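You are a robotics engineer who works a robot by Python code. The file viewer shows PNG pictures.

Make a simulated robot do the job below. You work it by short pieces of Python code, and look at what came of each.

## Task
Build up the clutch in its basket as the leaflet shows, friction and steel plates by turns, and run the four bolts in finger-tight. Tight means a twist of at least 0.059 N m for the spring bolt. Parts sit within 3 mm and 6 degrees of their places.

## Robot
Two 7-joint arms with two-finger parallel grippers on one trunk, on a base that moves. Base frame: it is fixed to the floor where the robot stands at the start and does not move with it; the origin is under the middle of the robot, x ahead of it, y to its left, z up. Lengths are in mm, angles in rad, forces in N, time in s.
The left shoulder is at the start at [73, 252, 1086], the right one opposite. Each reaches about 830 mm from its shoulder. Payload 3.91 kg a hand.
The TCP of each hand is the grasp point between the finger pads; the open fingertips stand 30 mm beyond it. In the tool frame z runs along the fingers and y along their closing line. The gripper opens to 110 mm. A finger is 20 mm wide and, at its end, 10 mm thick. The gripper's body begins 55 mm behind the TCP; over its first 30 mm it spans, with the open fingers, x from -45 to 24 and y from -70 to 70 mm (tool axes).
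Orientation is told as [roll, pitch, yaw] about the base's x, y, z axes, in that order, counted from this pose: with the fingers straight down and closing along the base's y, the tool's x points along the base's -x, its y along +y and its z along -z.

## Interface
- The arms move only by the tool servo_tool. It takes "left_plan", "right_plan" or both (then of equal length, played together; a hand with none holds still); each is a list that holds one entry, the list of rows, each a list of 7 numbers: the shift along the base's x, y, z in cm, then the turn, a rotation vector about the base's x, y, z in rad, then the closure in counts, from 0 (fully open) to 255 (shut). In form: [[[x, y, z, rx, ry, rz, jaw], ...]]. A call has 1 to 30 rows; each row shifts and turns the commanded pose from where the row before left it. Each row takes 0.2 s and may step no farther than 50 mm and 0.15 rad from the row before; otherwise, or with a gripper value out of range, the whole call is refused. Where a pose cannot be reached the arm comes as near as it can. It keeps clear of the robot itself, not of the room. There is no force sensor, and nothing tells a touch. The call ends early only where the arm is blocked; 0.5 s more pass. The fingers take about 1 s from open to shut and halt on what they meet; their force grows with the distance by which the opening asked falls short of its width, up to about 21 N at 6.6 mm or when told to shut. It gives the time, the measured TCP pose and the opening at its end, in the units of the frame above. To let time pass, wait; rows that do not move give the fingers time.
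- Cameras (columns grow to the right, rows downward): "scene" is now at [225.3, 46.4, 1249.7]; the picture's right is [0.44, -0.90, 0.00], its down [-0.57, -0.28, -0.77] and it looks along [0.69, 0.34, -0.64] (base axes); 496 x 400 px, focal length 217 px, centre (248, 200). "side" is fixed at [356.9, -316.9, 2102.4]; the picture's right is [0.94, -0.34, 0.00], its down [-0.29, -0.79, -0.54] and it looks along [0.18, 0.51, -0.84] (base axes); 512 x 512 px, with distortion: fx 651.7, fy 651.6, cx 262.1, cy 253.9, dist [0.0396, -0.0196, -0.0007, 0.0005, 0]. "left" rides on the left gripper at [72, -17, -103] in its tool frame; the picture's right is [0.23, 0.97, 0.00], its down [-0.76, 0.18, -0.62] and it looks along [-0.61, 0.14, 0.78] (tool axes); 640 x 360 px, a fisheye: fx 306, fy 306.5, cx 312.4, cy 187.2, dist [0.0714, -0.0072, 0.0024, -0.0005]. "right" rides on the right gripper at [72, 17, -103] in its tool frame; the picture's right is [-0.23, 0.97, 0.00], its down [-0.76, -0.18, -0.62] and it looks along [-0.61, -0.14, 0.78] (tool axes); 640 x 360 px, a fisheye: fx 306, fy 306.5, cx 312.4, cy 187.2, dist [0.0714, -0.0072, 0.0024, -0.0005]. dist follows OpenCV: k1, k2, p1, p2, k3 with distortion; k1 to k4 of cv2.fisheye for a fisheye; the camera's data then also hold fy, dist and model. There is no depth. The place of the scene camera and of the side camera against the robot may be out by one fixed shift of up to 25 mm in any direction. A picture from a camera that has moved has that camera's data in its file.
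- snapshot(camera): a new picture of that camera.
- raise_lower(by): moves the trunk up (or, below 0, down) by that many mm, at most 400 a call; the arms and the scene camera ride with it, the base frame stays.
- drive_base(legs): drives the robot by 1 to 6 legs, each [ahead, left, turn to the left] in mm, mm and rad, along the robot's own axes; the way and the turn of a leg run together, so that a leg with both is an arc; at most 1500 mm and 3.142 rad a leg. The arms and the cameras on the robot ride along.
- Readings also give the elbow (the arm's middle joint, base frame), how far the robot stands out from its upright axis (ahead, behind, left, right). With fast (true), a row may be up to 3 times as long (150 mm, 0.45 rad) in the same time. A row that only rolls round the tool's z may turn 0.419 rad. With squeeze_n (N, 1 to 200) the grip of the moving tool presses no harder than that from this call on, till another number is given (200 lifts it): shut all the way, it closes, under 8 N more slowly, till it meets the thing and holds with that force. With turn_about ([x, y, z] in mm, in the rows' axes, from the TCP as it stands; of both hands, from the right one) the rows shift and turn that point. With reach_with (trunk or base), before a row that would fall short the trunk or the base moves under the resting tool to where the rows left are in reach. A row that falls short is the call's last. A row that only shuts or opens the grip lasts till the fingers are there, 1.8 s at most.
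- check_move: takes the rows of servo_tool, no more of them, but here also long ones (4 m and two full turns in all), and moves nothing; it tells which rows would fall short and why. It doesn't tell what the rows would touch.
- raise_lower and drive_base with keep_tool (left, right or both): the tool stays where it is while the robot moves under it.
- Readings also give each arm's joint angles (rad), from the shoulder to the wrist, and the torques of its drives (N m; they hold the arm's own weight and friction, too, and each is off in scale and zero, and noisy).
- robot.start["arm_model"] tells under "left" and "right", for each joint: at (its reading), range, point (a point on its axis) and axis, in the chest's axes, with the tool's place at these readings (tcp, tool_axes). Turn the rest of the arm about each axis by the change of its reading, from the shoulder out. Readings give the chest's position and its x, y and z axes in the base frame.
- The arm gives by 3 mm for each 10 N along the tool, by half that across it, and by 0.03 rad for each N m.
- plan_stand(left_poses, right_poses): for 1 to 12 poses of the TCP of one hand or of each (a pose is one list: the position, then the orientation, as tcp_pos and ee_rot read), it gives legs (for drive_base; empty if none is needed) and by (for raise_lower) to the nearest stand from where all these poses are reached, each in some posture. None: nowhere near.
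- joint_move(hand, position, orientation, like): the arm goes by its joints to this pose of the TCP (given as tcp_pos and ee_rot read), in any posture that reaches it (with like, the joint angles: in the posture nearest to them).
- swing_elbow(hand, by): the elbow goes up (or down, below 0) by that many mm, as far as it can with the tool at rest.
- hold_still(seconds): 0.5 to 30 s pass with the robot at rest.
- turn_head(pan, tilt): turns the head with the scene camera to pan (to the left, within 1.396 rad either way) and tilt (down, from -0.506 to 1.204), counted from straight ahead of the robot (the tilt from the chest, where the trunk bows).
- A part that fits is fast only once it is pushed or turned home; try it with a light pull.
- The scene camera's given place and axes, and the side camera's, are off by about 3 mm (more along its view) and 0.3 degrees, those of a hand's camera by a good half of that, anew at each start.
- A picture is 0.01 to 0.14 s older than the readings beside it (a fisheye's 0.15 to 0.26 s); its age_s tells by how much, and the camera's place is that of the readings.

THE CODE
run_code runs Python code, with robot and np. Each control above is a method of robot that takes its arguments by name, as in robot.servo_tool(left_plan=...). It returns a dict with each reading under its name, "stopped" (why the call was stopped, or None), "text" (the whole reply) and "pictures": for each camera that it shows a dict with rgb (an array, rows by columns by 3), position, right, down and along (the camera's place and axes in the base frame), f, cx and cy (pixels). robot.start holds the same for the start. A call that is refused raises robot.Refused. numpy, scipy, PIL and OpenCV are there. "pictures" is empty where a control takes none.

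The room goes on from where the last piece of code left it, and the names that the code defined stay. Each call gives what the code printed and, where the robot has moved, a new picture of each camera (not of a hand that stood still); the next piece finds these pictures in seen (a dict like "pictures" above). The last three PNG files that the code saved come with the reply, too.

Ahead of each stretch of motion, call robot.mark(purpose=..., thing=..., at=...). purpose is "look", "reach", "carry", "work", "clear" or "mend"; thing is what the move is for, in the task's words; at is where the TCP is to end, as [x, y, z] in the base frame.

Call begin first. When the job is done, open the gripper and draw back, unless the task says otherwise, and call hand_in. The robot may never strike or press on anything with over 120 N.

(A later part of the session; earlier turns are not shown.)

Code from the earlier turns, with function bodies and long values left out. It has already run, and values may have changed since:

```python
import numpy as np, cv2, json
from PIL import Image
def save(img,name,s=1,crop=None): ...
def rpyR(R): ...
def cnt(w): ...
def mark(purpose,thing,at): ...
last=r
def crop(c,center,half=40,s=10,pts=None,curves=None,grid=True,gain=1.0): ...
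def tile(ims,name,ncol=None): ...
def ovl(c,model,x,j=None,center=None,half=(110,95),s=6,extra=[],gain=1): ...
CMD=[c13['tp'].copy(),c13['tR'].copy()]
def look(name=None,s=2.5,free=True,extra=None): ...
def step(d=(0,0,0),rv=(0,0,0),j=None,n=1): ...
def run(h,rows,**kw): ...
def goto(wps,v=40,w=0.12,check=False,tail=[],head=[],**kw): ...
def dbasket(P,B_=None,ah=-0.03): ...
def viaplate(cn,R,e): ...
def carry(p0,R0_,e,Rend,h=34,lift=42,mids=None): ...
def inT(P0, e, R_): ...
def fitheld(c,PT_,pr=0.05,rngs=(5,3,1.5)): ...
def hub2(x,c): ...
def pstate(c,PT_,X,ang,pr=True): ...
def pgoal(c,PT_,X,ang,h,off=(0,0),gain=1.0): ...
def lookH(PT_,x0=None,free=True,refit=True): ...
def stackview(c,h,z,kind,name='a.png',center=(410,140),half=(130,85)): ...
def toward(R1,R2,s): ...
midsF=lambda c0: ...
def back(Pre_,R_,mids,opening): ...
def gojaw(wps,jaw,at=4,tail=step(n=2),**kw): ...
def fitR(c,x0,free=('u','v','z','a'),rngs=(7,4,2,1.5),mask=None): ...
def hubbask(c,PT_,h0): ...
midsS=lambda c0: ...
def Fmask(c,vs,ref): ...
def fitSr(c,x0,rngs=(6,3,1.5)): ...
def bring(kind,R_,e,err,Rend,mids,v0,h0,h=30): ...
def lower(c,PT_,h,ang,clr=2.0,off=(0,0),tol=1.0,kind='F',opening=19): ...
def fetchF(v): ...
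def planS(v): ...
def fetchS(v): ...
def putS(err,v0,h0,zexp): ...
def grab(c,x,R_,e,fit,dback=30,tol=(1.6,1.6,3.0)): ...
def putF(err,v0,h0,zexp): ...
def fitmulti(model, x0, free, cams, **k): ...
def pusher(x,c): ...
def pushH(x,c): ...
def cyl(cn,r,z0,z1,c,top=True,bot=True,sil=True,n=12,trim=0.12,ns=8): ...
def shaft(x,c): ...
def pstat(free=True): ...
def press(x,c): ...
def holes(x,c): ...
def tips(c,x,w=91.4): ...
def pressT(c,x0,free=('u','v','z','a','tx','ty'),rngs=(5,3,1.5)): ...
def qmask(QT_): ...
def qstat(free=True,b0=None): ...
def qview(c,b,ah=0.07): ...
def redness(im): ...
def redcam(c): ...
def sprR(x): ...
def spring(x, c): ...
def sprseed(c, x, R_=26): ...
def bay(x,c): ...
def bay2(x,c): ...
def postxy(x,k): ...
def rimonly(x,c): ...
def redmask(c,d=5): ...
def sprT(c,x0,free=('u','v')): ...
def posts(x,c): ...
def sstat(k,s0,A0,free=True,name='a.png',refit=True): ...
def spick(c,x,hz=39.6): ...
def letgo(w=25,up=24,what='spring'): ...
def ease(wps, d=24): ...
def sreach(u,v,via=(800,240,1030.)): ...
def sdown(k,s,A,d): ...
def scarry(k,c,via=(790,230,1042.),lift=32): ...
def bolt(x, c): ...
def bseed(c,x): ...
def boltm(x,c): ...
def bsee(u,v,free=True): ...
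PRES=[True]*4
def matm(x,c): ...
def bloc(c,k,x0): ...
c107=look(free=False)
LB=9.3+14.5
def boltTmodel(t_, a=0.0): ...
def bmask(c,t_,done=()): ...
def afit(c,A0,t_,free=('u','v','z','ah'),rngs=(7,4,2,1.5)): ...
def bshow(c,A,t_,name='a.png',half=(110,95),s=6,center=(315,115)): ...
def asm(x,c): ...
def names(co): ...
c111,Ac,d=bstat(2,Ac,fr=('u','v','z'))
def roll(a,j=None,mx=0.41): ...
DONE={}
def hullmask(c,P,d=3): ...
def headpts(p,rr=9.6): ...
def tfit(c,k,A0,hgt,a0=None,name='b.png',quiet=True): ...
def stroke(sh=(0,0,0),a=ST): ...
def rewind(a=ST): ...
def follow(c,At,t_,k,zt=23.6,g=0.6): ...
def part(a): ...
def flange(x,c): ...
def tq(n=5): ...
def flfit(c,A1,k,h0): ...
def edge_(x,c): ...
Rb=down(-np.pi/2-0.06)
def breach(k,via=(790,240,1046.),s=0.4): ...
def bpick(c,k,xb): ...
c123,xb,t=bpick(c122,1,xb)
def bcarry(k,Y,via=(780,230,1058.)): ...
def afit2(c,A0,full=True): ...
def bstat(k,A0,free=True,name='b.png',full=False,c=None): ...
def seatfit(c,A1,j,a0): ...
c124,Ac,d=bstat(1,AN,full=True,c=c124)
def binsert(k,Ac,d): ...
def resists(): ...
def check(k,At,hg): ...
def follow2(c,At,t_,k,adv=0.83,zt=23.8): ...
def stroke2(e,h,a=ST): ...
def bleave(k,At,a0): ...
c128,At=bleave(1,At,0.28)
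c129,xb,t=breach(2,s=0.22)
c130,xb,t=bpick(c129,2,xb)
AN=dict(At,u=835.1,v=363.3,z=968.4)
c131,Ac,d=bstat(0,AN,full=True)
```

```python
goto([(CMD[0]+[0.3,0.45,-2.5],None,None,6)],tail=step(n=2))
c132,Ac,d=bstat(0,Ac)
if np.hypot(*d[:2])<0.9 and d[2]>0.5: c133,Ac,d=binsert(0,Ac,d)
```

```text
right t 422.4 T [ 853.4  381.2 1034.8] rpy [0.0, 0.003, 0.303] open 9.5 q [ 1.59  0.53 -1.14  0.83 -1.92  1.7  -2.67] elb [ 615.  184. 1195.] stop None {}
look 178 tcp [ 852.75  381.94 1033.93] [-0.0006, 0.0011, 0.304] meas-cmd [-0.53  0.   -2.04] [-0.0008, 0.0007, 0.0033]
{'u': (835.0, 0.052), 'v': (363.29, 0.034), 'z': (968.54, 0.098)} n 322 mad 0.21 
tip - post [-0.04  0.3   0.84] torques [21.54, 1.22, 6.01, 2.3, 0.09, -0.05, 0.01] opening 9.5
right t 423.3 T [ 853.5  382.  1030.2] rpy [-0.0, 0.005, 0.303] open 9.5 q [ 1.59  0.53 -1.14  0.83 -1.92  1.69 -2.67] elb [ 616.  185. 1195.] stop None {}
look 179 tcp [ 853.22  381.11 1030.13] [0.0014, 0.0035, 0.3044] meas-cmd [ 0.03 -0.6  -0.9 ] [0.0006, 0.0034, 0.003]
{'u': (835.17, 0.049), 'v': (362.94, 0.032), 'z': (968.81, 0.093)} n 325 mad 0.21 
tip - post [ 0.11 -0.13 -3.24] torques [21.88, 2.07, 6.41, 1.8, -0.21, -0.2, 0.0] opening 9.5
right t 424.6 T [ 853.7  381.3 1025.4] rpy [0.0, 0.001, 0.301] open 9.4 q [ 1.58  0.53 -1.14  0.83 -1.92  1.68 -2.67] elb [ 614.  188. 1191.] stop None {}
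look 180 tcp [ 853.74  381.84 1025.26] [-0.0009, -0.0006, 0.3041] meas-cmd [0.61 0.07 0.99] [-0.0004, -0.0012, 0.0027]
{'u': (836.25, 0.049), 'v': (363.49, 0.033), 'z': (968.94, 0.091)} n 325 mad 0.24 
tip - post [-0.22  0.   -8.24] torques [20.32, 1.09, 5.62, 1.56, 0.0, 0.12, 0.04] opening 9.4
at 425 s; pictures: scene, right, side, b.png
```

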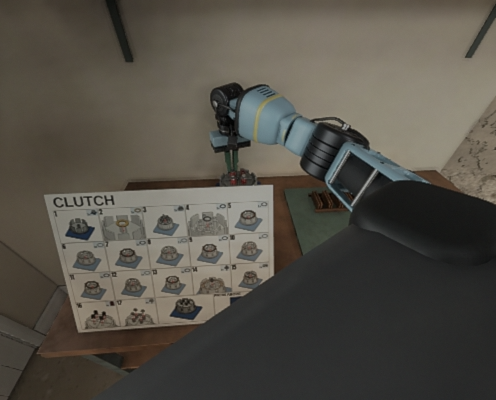

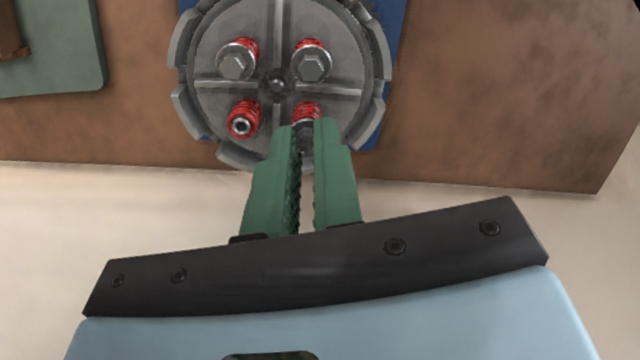

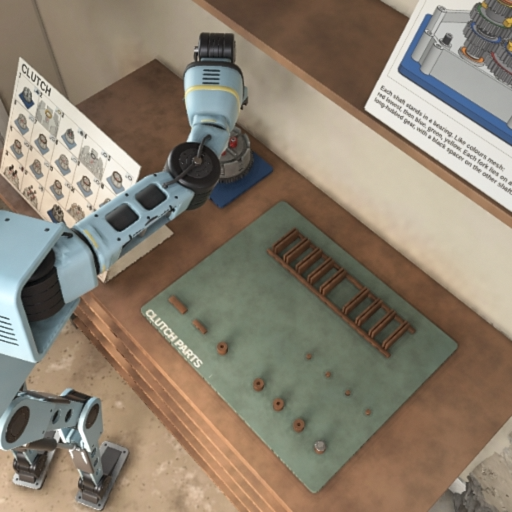

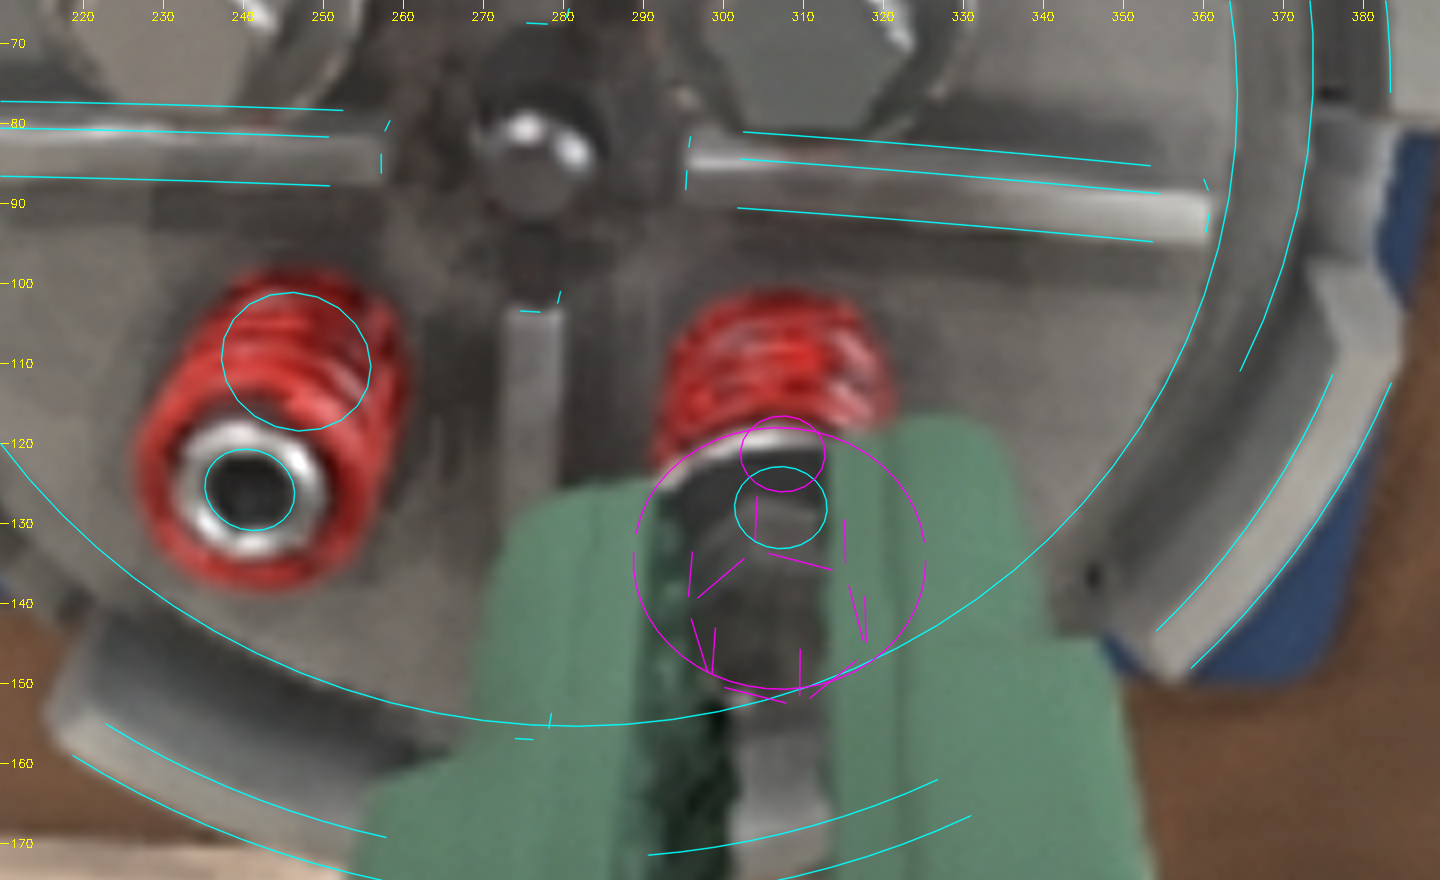

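```python
S3=2*np.pi/3
def rl(a,j): return roll(a,j=j,mx=0.41889)
def back(): return step(j=cnt(22))+rl(S3,cnt(22))
def cycles(n,e,h):
    rows=(step(e,j=cnt(22)) if np.abs(e).max()>0.35 else [])
    for i in range(n):
        rows+=step(j=255)+(step(h,j=255) if (i==0 and np.any(h)) else [])+rl(-S3,255)+back()
        if len(rows)+12>30 or i==n-1:
            run('right',rows+(step(n=1,j=cnt(22)) if i==n-1 else [])); rows=[]
mark('work','spring bolt',c133['tp'])
run('right',rl(-S3,255)+step((0,0,1.1),j=255)+back()+step(n=1,j=cnt(22)))
hg=14.3-0.33; c,At,t_,da=check(0,Ac,hg); print(t_.round(2))
if abs(da)<0.2:
    e,h=follow2(c,At,t_,0,zt=23.5); print('shift',e.round(2),h.round(2))
    cycles(3,e,h); hg-=1.0; c,At,t_,da=check(0,At,hg); print(t_.round(2))
```

```text
right t 427.6 T [ 852.9  382.5 1024.9] rpy [-0.004, 0.005, 0.302] open 22.2 q [ 1.59  0.53 -1.18  0.82 -1.89  1.67 -2.67] elb [ 616.  188. 1197.] stop None {}
look 181 tcp [ 852.39  382.74 1024.74] [0.0005, 0.0035, 0.3034] meas-cmd [-0.74  0.97 -0.63] [-0.0002, 0.0032, 0.002]
head over post 13.74, off axis [ 0.03 -0.13] | in tool [ 0.5  -1.2  26.03] flats -0.007 | hub yaw 0.045 plate yaw 0.030 hub-basket [0.16 0.22] plate z -3.25 [21.3, 0.41, 5.27, 1.66, 0.09, 0.07, 0.02]
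   flange measure 13.37 (reckoned 13.97)
[ 0.5  -1.07 25.5 ]
shift [-0.17 -0.7  -1.6 ] [ 0.66 -0.6  -0.  ]
right t 434.5 T [ 853.2  379.8 1023.4] rpy [-0.004, 0.0, 0.306] open 22.2 q [ 1.6   0.54 -1.19  0.83 -1.88  1.67 -2.67] elb [ 615.  185. 1197.] stop None {}
right t 437.8 T [ 853.   380.2 1023.7] rpy [-0.003, 0.0, 0.306] open 22.2 q [ 1.59  0.53 -1.18  0.83 -1.89  1.67 -2.67] elb [ 618.  187. 1192.] stop None {}
look 182 tcp [ 852.4   380.89 1022.33] [-0.0018, 0.0, 0.3088] meas-cmd [-1.22  0.42 -1.43] [-0.0014, -0.0009, 0.0074]
head over post 13.05, off axis [-0.01 -0.19] | in tool [ 0.91  0.76 25.81] flats 0.159 | hub yaw 0.017 plate yaw 0.002 hub-basket [0.23 0.28] plate z -3.25 [21.06, 1.07, 6.77, 2.39, 0.01, -0.07, 0.1]
   flange measure 12.58 (reckoned 12.97)
[ 0.84  0.94 25.59]
at 438 s; pictures: scene, right, side, b.png
```

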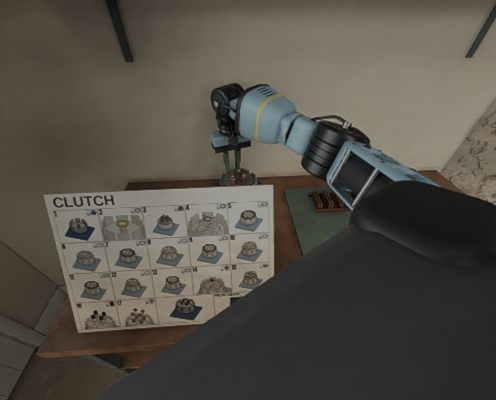

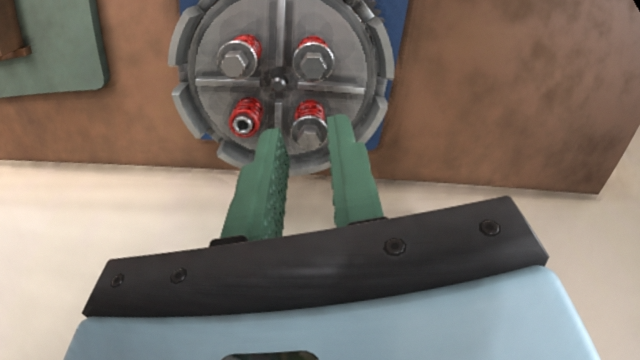

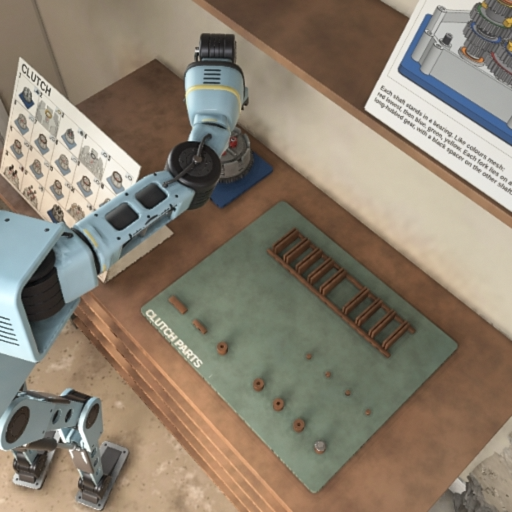

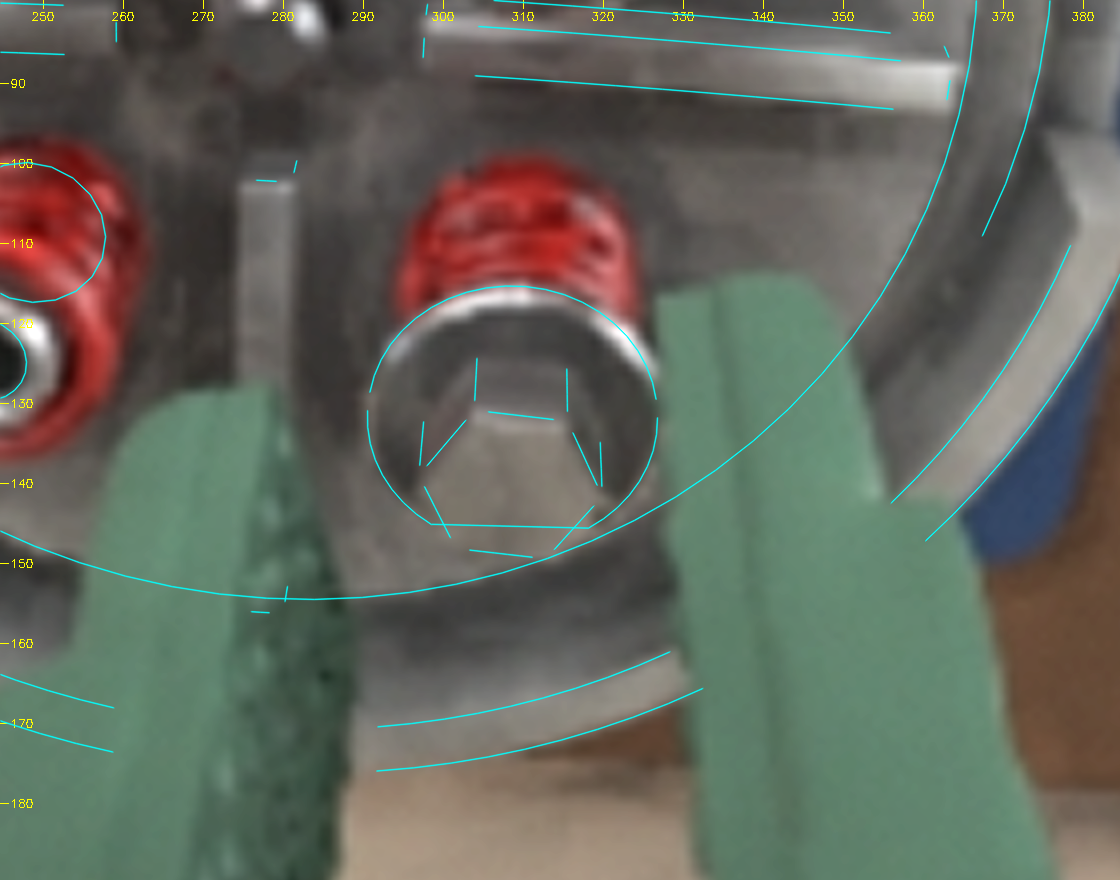

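```python
def back(): return step(n=1,j=255)+step(j=cnt(22))+rl(S3,cnt(22))+step(n=1,j=cnt(22))
def cycles(n,e,h):
    rows=(step(e,j=cnt(22)) if np.abs(e).max()>0.35 else [])
    for i in range(n):
        rows+=step(j=255)+(step(h,j=255) if (i==0 and np.any(h)) else [])+rl(-S3,255)+back()
        if len(rows)+14>30 or i==n-1: run('right',rows); rows=[]
for g in range(2):
    e,h=follow2(c,At,t_,0,zt=23.5); print('shift',e.round(2),h.round(2))
    cycles(3,e,h); hg-=1.0; c,At,t_,da=check(0,At,hg); print(t_.round(2))
    if abs(da)>0.25: break
```

```text
shift [-0.87  0.66 -1.67] [0. 0. 0.]
right t 445.3 T [ 852.   381.2 1022.1] rpy [-0.003, 0.0, 0.306] open 22.2 q [ 1.59  0.54 -1.2   0.84 -1.88  1.66 -2.66] elb [ 615.  185. 1195.] stop None {}
right t 449.0 T [ 853.4  380.2 1022.5] rpy [-0.001, -0.001, 0.3] open 22.2 q [ 1.58  0.53 -1.19  0.83 -1.89  1.66 -2.67] elb [ 614.  186. 1192.] stop None {}
look 183 tcp [ 853.65  381.39 1021.97] [0.0015, -0.0028, 0.3044] meas-cmd [ 0.9   0.27 -0.12] [0.0026, -0.0025, 0.003]
head over post 13.41, off axis [ 0.01 -0.14] | in tool [ 0.23  0.07 22.89] flats 0.068 | hub yaw 0.050 plate yaw 0.036 hub-basket [0.17 0.11] plate z -3.25 [21.44, 0.13, 5.91, 1.71, 0.16, 0.03, -0.03]
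   flange measure 11.72 (reckoned 11.97)
[ 0.2   0.2  24.03]
shift [-0.24  0.28 -0.42] [ 0.74 -0.67 -0.  ]
right t 456.2 T [ 853.8  382.2 1021.5] rpy [-0.004, -0.002, 0.303] open 22.0 q [ 1.6   0.54 -1.2   0.84 -1.88  1.66 -2.66] elb [ 616.  185. 1193.] stop None {}
right t 459.9 T [ 853.9  381.1 1021.3] rpy [-0.002, 0.002, 0.299] open 22.0 q [ 1.59  0.53 -1.19  0.83 -1.89  1.67 -2.67] elb [ 613.  189. 1194.] stop None {}
look 184 tcp [ 854.65  380.57 1021.35] [-0.0003, 0.0007, 0.3017] meas-cmd [ 1.41 -0.16 -0.32] [-0.0002, 0.0002, 0.0003]
head over post 10.88, off axis [-0.05 -0.13] | in tool [ 1.08  1.06 25.54] flats -0.027 | hub yaw 0.012 plate yaw -0.002 hub-basket [0.16 0.23] plate z -3.25 [21.17, 1.27, 6.27, 2.2, 0.06, -0.13, 0.01]
   flange measure 10.82 (reckoned 10.97)
[ 0.99  1.17 25.15]
at 460 s; pictures: scene, side, b.png
```

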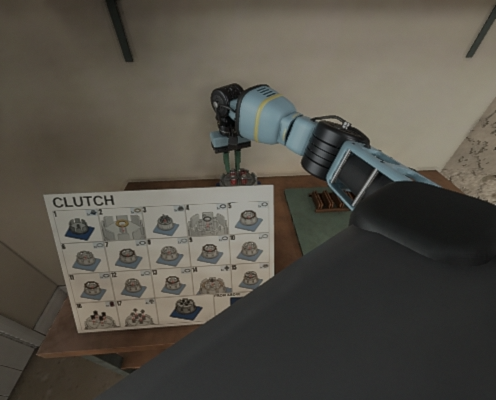

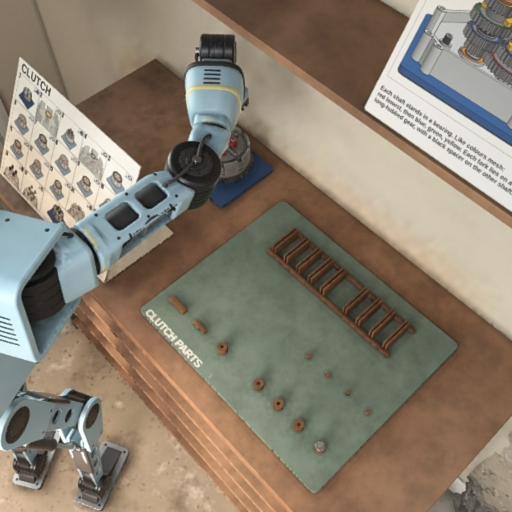

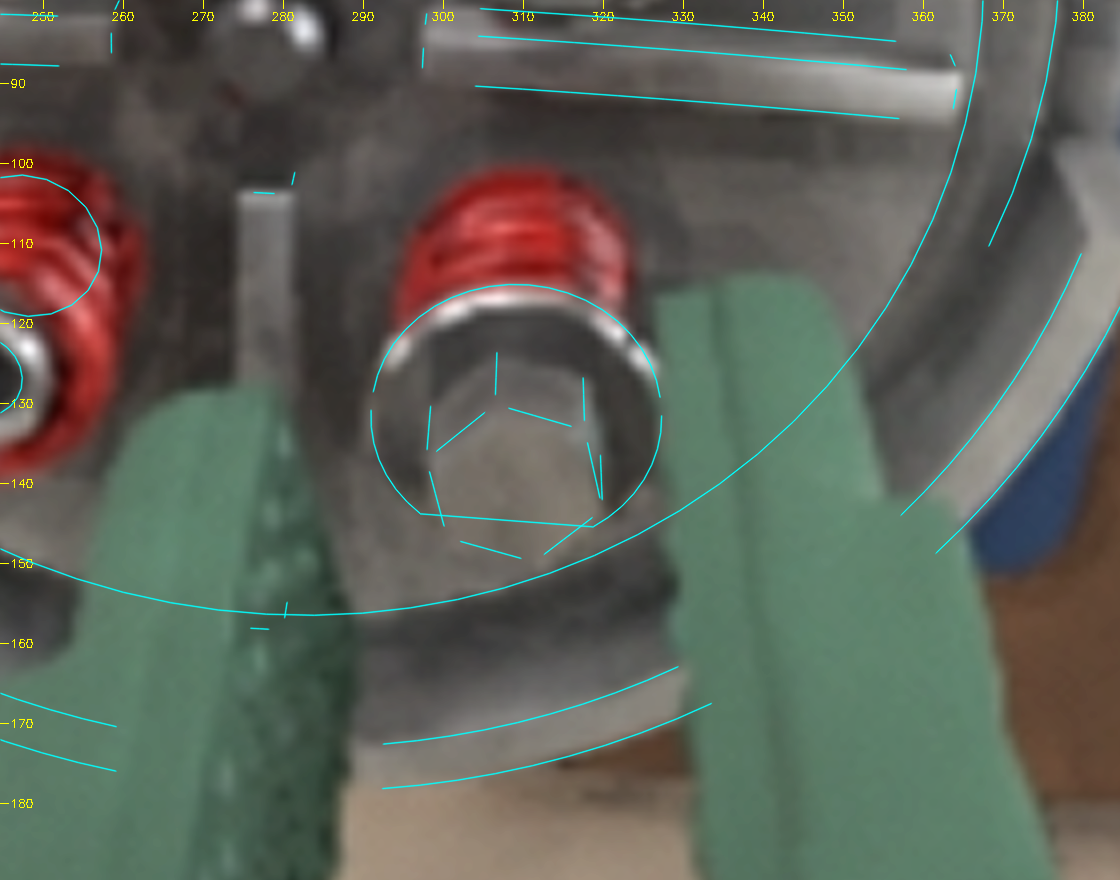

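```python
def finish(k,c,At,t_):
    e,h=follow2(c,At,t_,k,zt=23.7); print('shift',e.round(2),h.round(2))
    cycles(1,e,h)
    run('right',step(j=255)); w0=last['right_opening']
    run('right',rl(-np.radians(120),255)+step((0,0,0),(0,0,-np.radians(16)),j=255,n=1)); print('opening',w0,'->',last['right_opening'],last['right_joint torques'])
    tq(3); c=look(free=False); Image.fromarray(crop(c,(307,130),40,10,gain=1.6)).save('a.png'); return c
c134=finish(0,c,At,t_)
```

```text
shift [-1.03  0.8  -1.16] [0. 0. 0.]
right t 463.7 T [ 853.3  381.7 1021.7] rpy [-0.002, -0.001, 0.3] open 22.0 q [ 1.58  0.53 -1.17  0.83 -1.91  1.67 -2.66] elb [ 614.  187. 1190.] stop None {}
right t 464.3 T [ 853.3  381.5 1021.8] rpy [-0.002, -0.001, 0.3] open 9.4 q [ 1.58  0.53 -1.17  0.83 -1.91  1.67 -2.66] elb [ 614.  187. 1190.] stop None {}
right t 465.9 T [ 850.6  382.4 1019.1] rpy [0.002, 0.003, -2.072] open 10.2 q [ 1.52  0.51 -1.    0.85 -2.04  1.73 -0.31] elb [ 613.  188. 1176.] stop None {}
opening 9.4 -> 10.2 [20.58, 0.59, 5.93, 3.32, 0.46, -0.07, 0.14]
   openings [10.2, 10.2, 10.2] j7 [0.01, 0.11, 0.05] mean j5-7 [ 0.49 -0.04  0.06]
look 185 tcp [ 852.89  380.48 1019.33] [0.0014, 0.0007, -2.0667] meas-cmd [ 0.67 -1.05 -1.18] [-0.0005, -0.0015, 0.0055]
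at 467 s; pictures: scene, right, side, a.png
```

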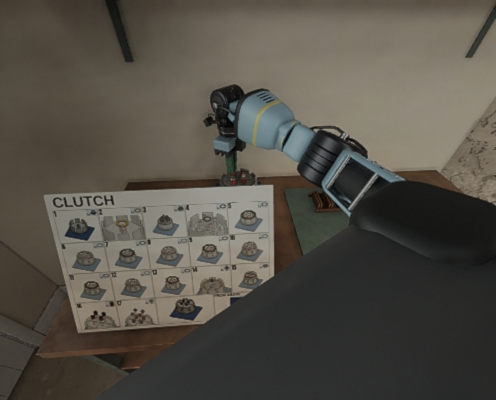

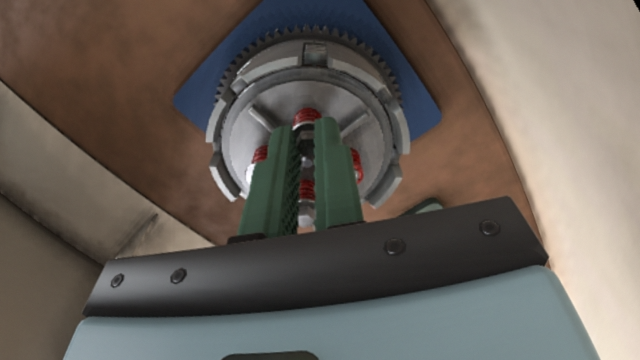

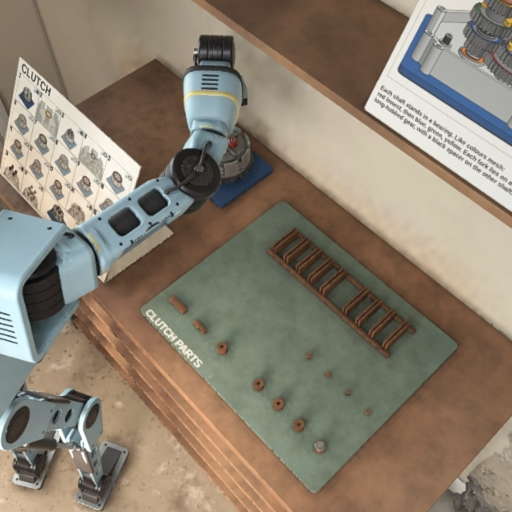

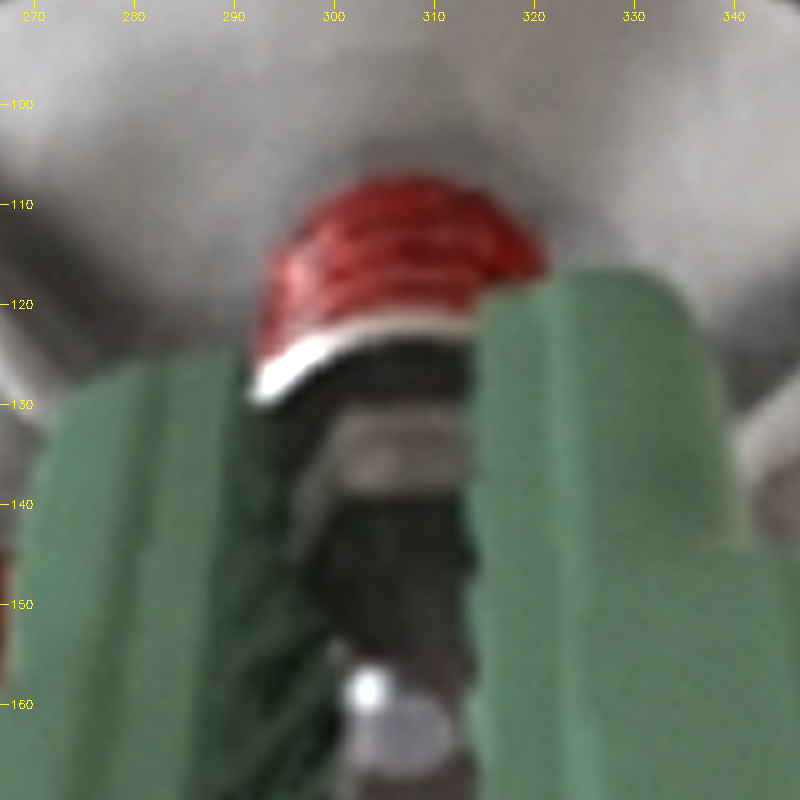

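```python
c135,At=bleave(0,At,0.28)
c136,xb,t=breach(3,via=(815,240,1046.),s=0.3)
```

```text
right t 468.6 T [ 851.8  381.9 1043.4] rpy [0.003, 0.004, -2.077] open 22.4 q [ 1.55  0.52 -0.99  0.86 -2.03  1.77 -0.3 ] elb [ 611.  190. 1187.] stop None {}
look 186 tcp [ 853.03  380.76 1043.26] [0.0021, 0.0001, -2.0746] meas-cmd [ 0.81 -0.78  0.75] [-0.0014, -0.0018, -0.0023]
head over post 10.74, off axis [-0.23  0.24] | in tool [-1.42 -0.35 43.58] flats 0.311 | hub yaw 0.001 plate yaw 0.001 hub-basket [-0.11  0.4 ] plate z -3.25 [20.94, 1.16, 5.63, 3.12, 0.08, -0.06, -0.03]
flange 8.831860861550012
  min {'rack': 95, 'walls': 59, 'bask': 28, 'leaf': 70, 'table': 33, 'wall': 22} rows 20
right t 473.0 T [ 513.6 -262.6  948. ] rpy [0.002, 0.004, -1.629] open 22.4 q [ 1.17  2.21 -1.85  1.59 -1.1   0.83 -1.85] elb [ 300. -160. 1336.] stop None {}
look 187 tcp [ 515.46 -262.46  948.84] [0.0007, 0.0034, -1.6286] meas-cmd [ 1.36  1.84 -3.16] [0.0034, -0.0009, 0.0022]
{'u': (514.05, 0.063), 'v': (-264.49, 0.066), 'a': (-0.081, 0.024)} n 118 mad 0.27 
{'u': (513.99, 0.134), 'v': (-264.64, 0.353), 'z': (914.69, 0.753)} n 116 mad 0.27 
{'u': (513.86, 0.046), 'v': (-99.63, 0.06), 'z': (889.1, 0.141)} n 212 mad 0.3 
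{'u': (513.99, 0.063), 'v': (-264.64, 0.066), 'a': (-0.082, 0.025)} n 117 mad 0.27 
head top in tool [-2.38 -1.37 34.14]
at 473 s; pictures: scene, right, side, a.png, b.png
```

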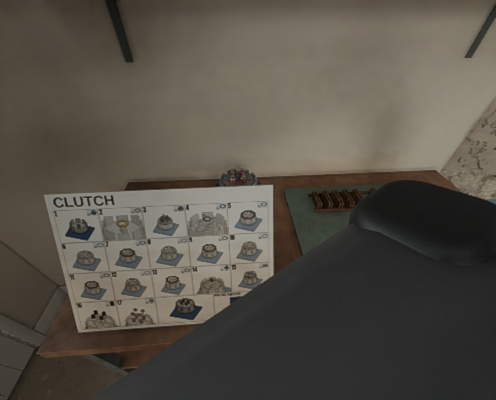

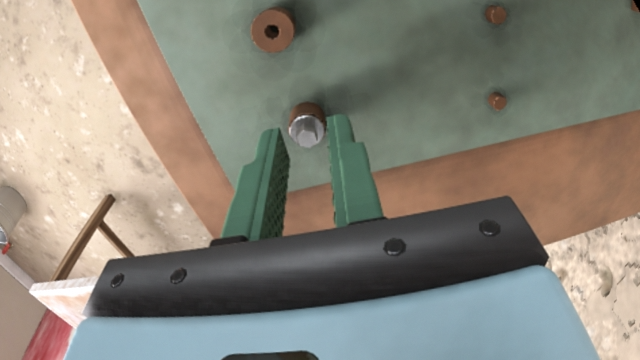

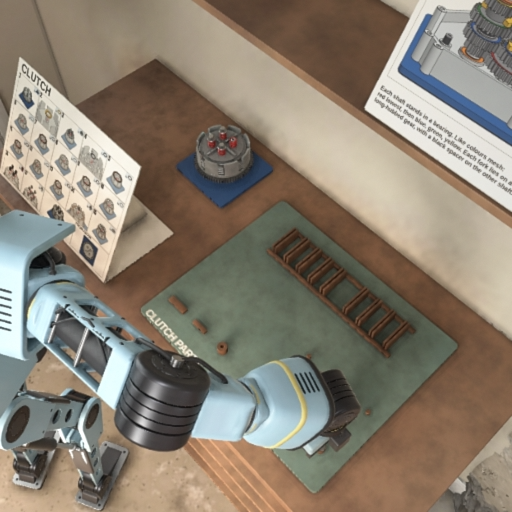

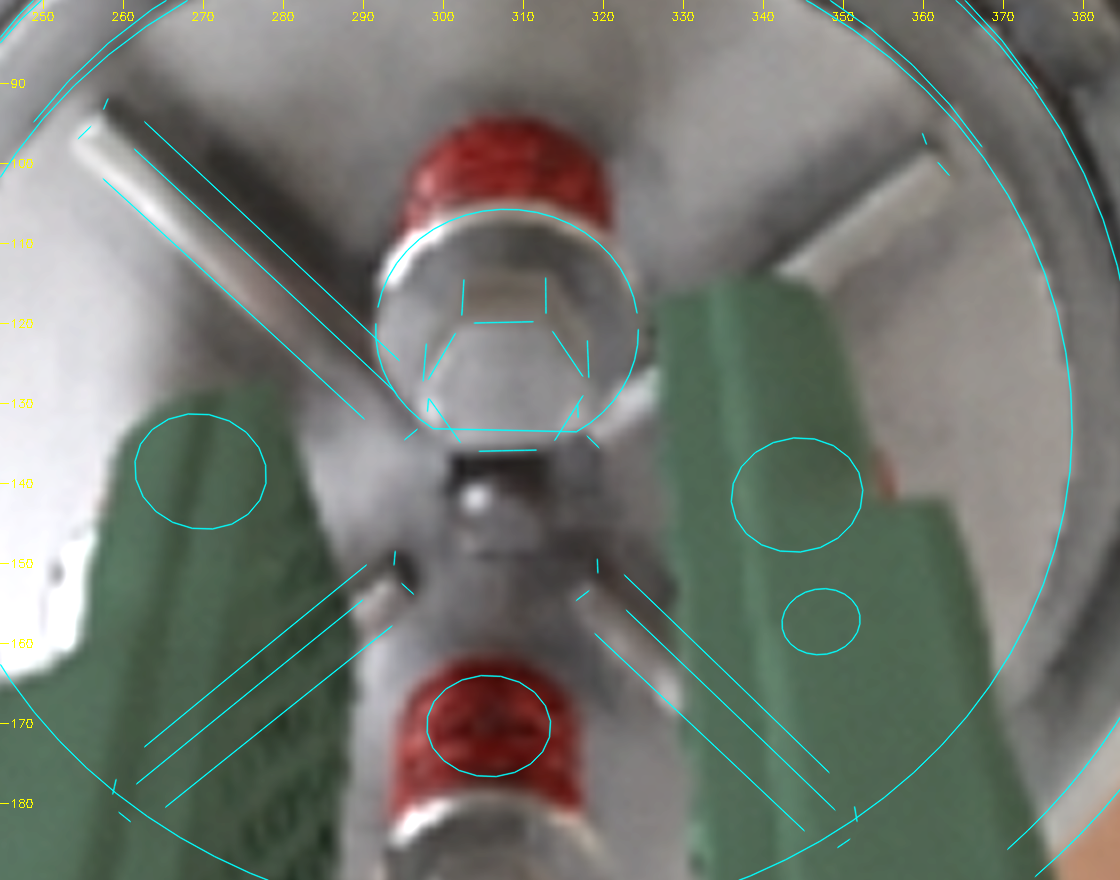

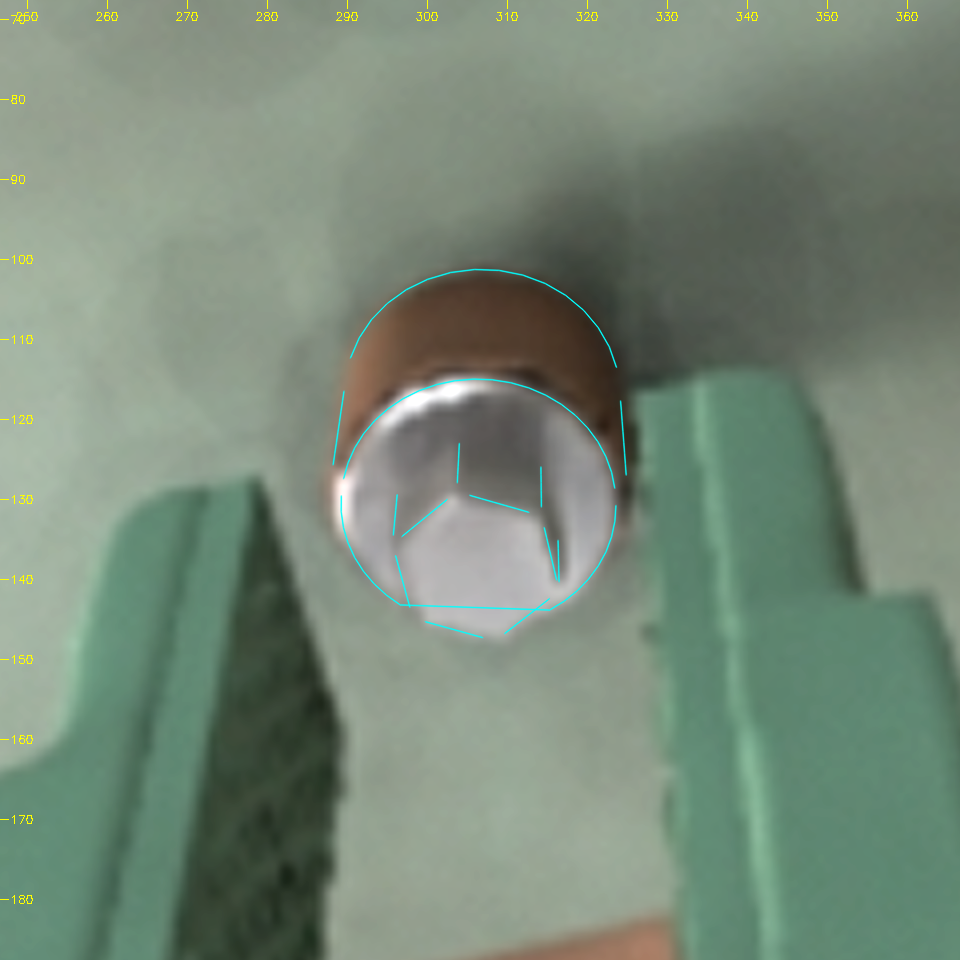

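```python
xb=dict(xb,z=xb['z']-1.0)
def bpick(c,k,xb,dz=0):
    dlt=np.array([xb['u']+0.3,xb['v'],xb['z']+24.3])-c['tp']
    goto([(CMD[0]+dlt*[0.6,0.6,1],Rb,None,7)],tail=step(n=2))
    c=look(); xb,t=bloc(c,k,dict(xb,z=915.))
    e=c['tR']@(t-[0.1,-0.3,24.0])*0.8; print('shift',e.round(2))
    run('right',(step(e,j=cnt(22)) if np.abs(e).max()>0.5 else [])+step(j=255))
    c=look(free=False); xb,t=bloc(c,k,xb); print(last['right_opening'],last['right_joint torques'])
    Image.fromarray(ovl(c,bolt,xb,half=40,s=9,gain=1.2)).save('c.png')
    return c,xb,t
c137,xb,t=bpick(c136,3,xb)
assert 8.6<last['right_opening']<9.7
PRES[3]=False; tb=np.array([t[0],-0.15,t[2]])
AN=dict(At,u=835.4,v=363.4,z=968.5,ah=0.01,pa=-0.01); AN.pop('_d')
mark('carry','spring bolt',postxy(AN,3)+[0,0,40])
LB0=LB; LB=LB0+2; bcarry(3,0.3,via=(815,220,1058.)); LB=LB0
c138,Ac,d=bstat(3,AN,full=True)
save(c138['rgb'][0:260,150:470],'a.png',4)
```

```text
right t 473.9 T [ 512.9 -265.4  941.2] rpy [0.002, 0.003, -1.629] open 22.4 q [ 1.19  2.2  -1.88  1.57 -1.09  0.82 -1.86] elb [ 300. -160. 1330.] stop None {}
look 188 tcp [ 514.48 -264.72  940.1 ] [0.001, 0.0026, -1.628] meas-cmd [ 0.75  0.43 -0.26] [0.0025, -0.0012, 0.0027]
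{'u': (513.68, 0.045), 'v': (-99.11, 0.056), 'z': (888.73, 0.127)} n 207 mad 0.29 
{'u': (513.73, 0.058), 'v': (-264.07, 0.062), 'a': (-0.157, 0.028)} n 111 mad 0.25 
head top in tool [ 0.54 -0.82 25.77]
shift [-0.39  0.38 -1.42]
right t 474.6 T [ 513.9 -263.6  939. ] rpy [0.002, 0.003, -1.629] open 9.0 q [ 1.18  2.2  -1.88  1.57 -1.1   0.81 -1.86] elb [ 300. -160. 1330.] stop None {}
look 189 tcp [ 513.45 -262.66  938.48] [0.0035, 0.0023, -1.627] meas-cmd [-0.08  2.   -0.4 ] [0.0016, -0.0034, 0.0033]
{'u': (512.98, 0.06), 'v': (-98.12, 0.062), 'z': (888.54, 0.149)} n 122 mad 0.29 
{'u': (513.36, 0.153), 'v': (-263.17, 0.095), 'a': (0.068, 0.045)} n 30 mad 0.19 
head top in tool [-0.56 -0.15 24.34]
9.0 [-5.13, 9.13, 5.58, -2.75, 0.14, 0.01, 0.04]
  min {'rack': 109, 'walls': 76, 'bask': 26, 'leaf': 75, 'table': 22, 'wall': 29} rows 21
right t 479.3 T [ 852.8  344.7 1043.4] rpy [-0.004, -0.002, 0.299] open 9.0 q [ 1.53  0.62 -1.02  0.96 -1.98  1.77 -2.67] elb [ 614.  152. 1186.] stop None {}
look 190 tcp [ 851.85  345.83 1042.16] [-0.0028, -0.0003, 0.3009] meas-cmd [-0.83 -0.05  0.76] [-0.0026, -0.0011, 0.0009]
{'u': (835.71, 0.39), 'v': (364.36, 0.394), 'z': (967.98, 0.107), 'ah': (0.007, 0.021), 'pu': (-0.277, 0.39), 'pv': (0.107, 0.396), 'pa': (-0.013, 0.021), 'bu': (0.139, 0.396), 'bv': (-0.402, 0.397)} n 318 mad 0.2 
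tip - post [-1.03 -1.08  9.28] torques [19.72, 1.63, 6.74, 2.5, 0.1, -0.06, 0.09] opening 9.0
at 479 s; pictures: scene, right, side, c.png, b.png, a.png
```

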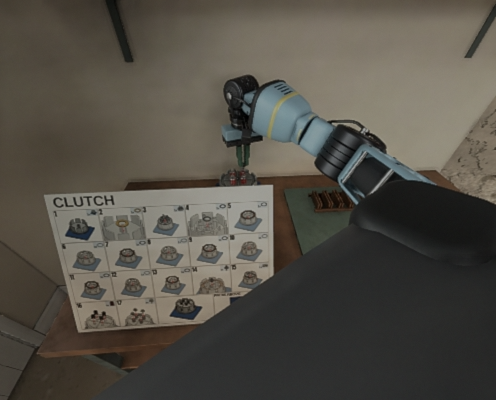

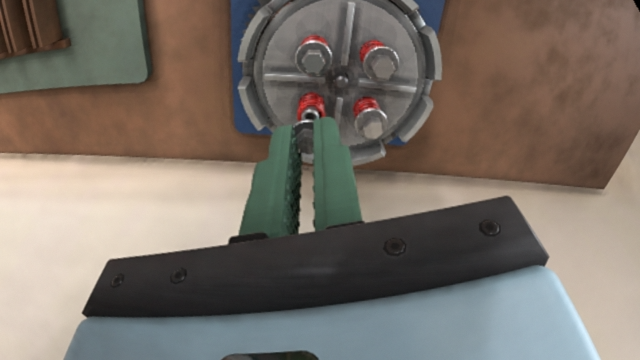

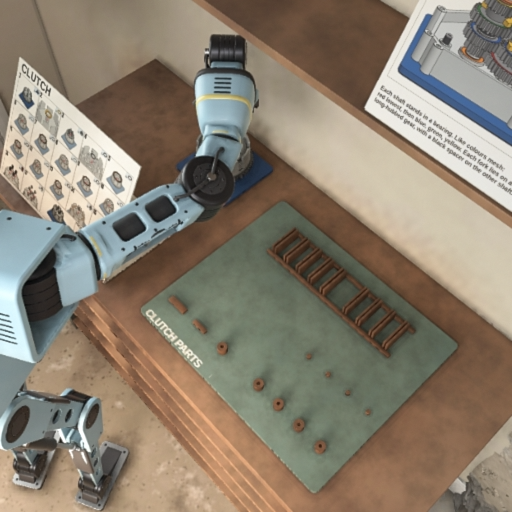

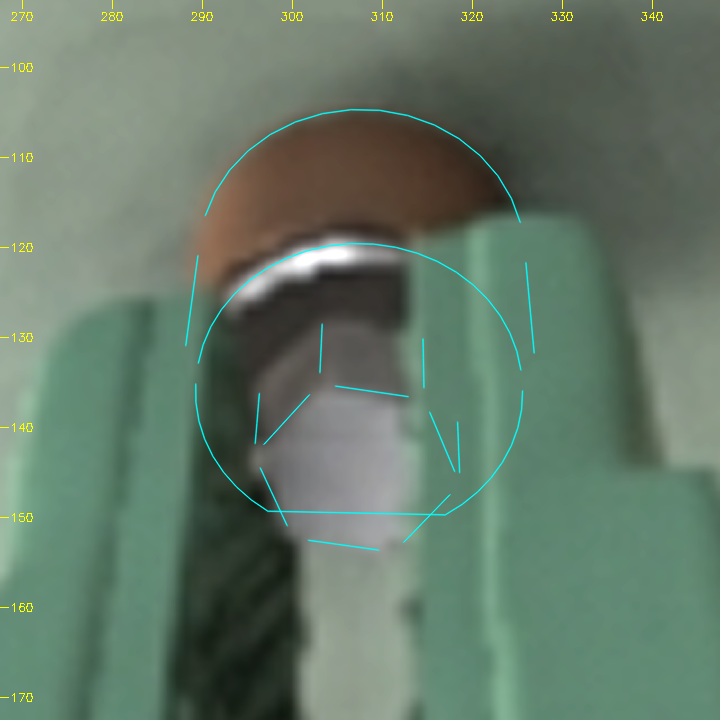

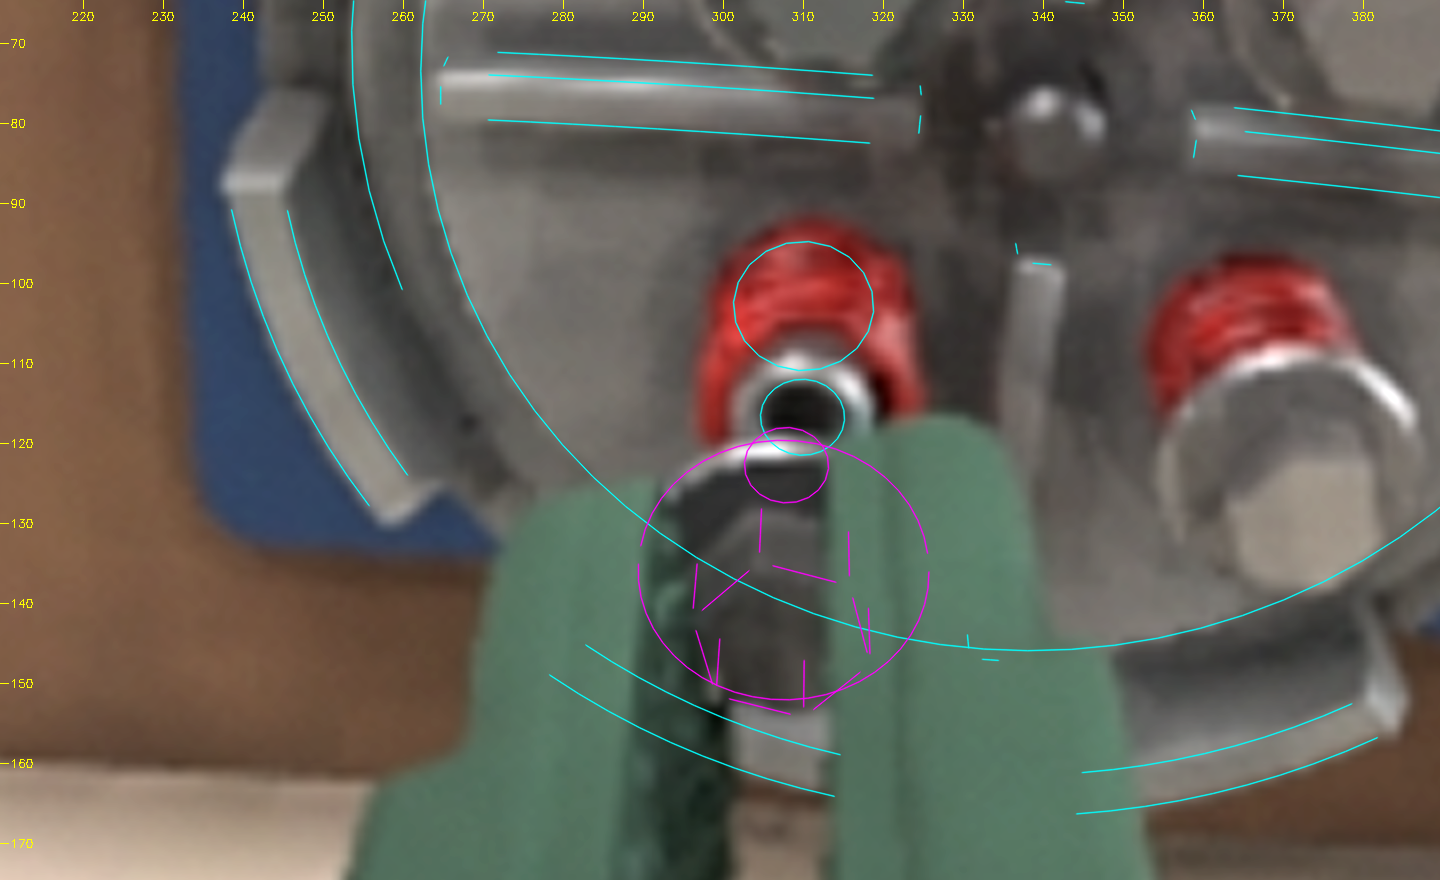

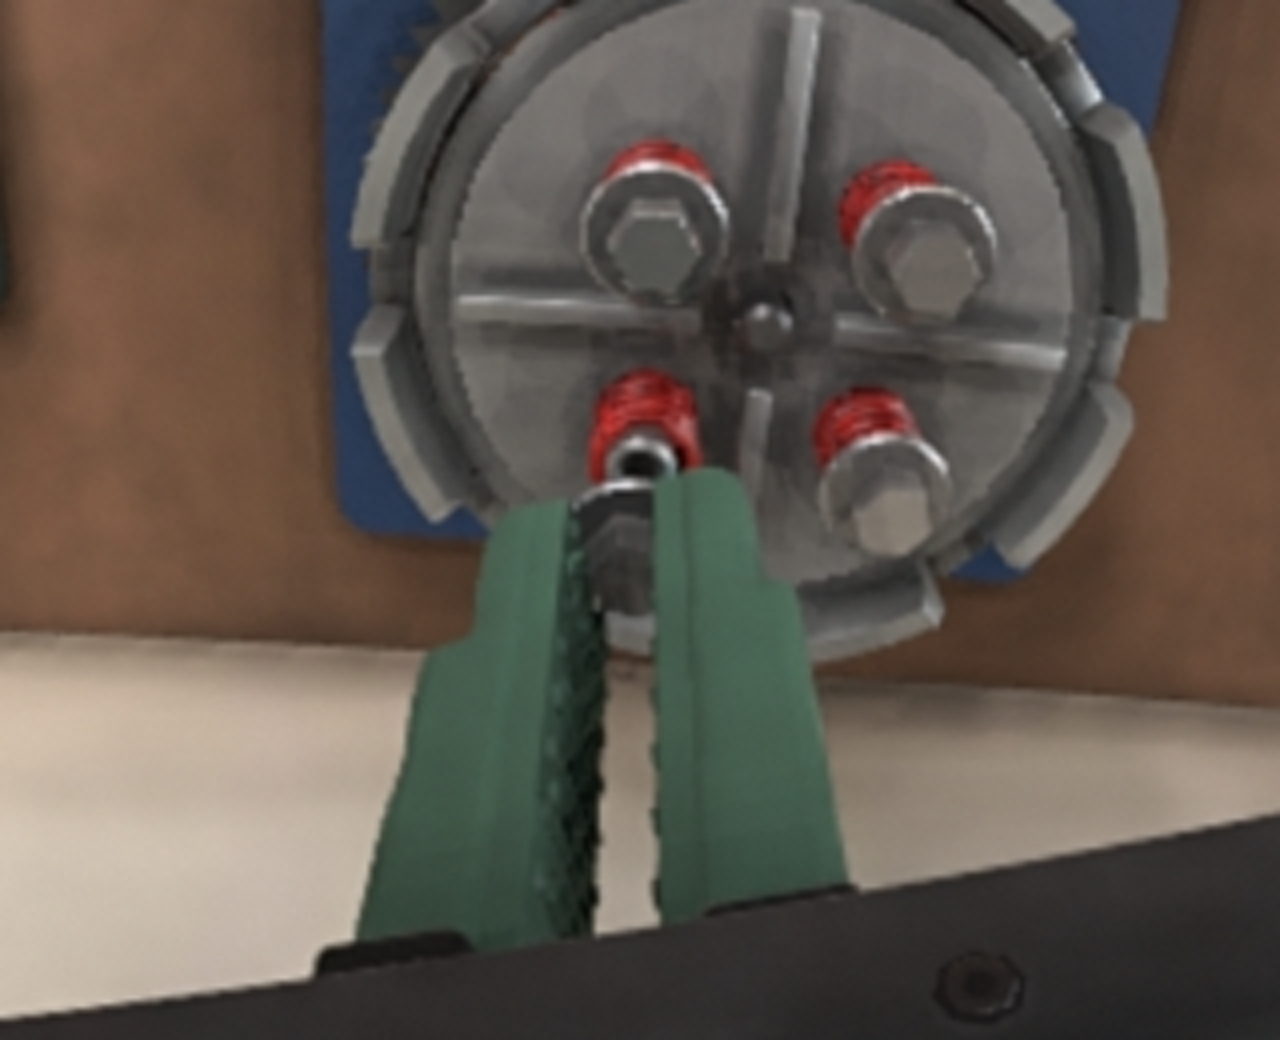

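```python
goto([(CMD[0]+[0.8,0.8,-6.9],None,None,7)],tail=step(n=2))
c139,Ac,d=bstat(3,Ac)
if np.hypot(*d[:2])<0.9 and d[2]>0.5: c140,Ac,d=binsert(3,Ac,d)
```

```text
right t 480.0 T [ 854.   345.2 1035.6] rpy [-0.004, -0.002, 0.299] open 9.0 q [ 1.52  0.61 -1.02  0.94 -1.98  1.75 -2.68] elb [ 614.  157. 1184.] stop None {}
look 191 tcp [ 853.39  346.05 1036.43] [-0.0013, -0.0001, 0.3026] meas-cmd [ 0.13 -0.61  1.74] [-0.0007, -0.0003, 0.0025]
{'u': (835.19, 0.05), 'v': (363.55, 0.033), 'z': (969.5, 0.099)} n 304 mad 0.2 
tip - post [1.   0.02 2.02] torques [20.62, 1.38, 6.72, 2.93, 0.11, -0.01, 0.04] opening 9.0
at 480 s; pictures: scene, right, side, b.png
```

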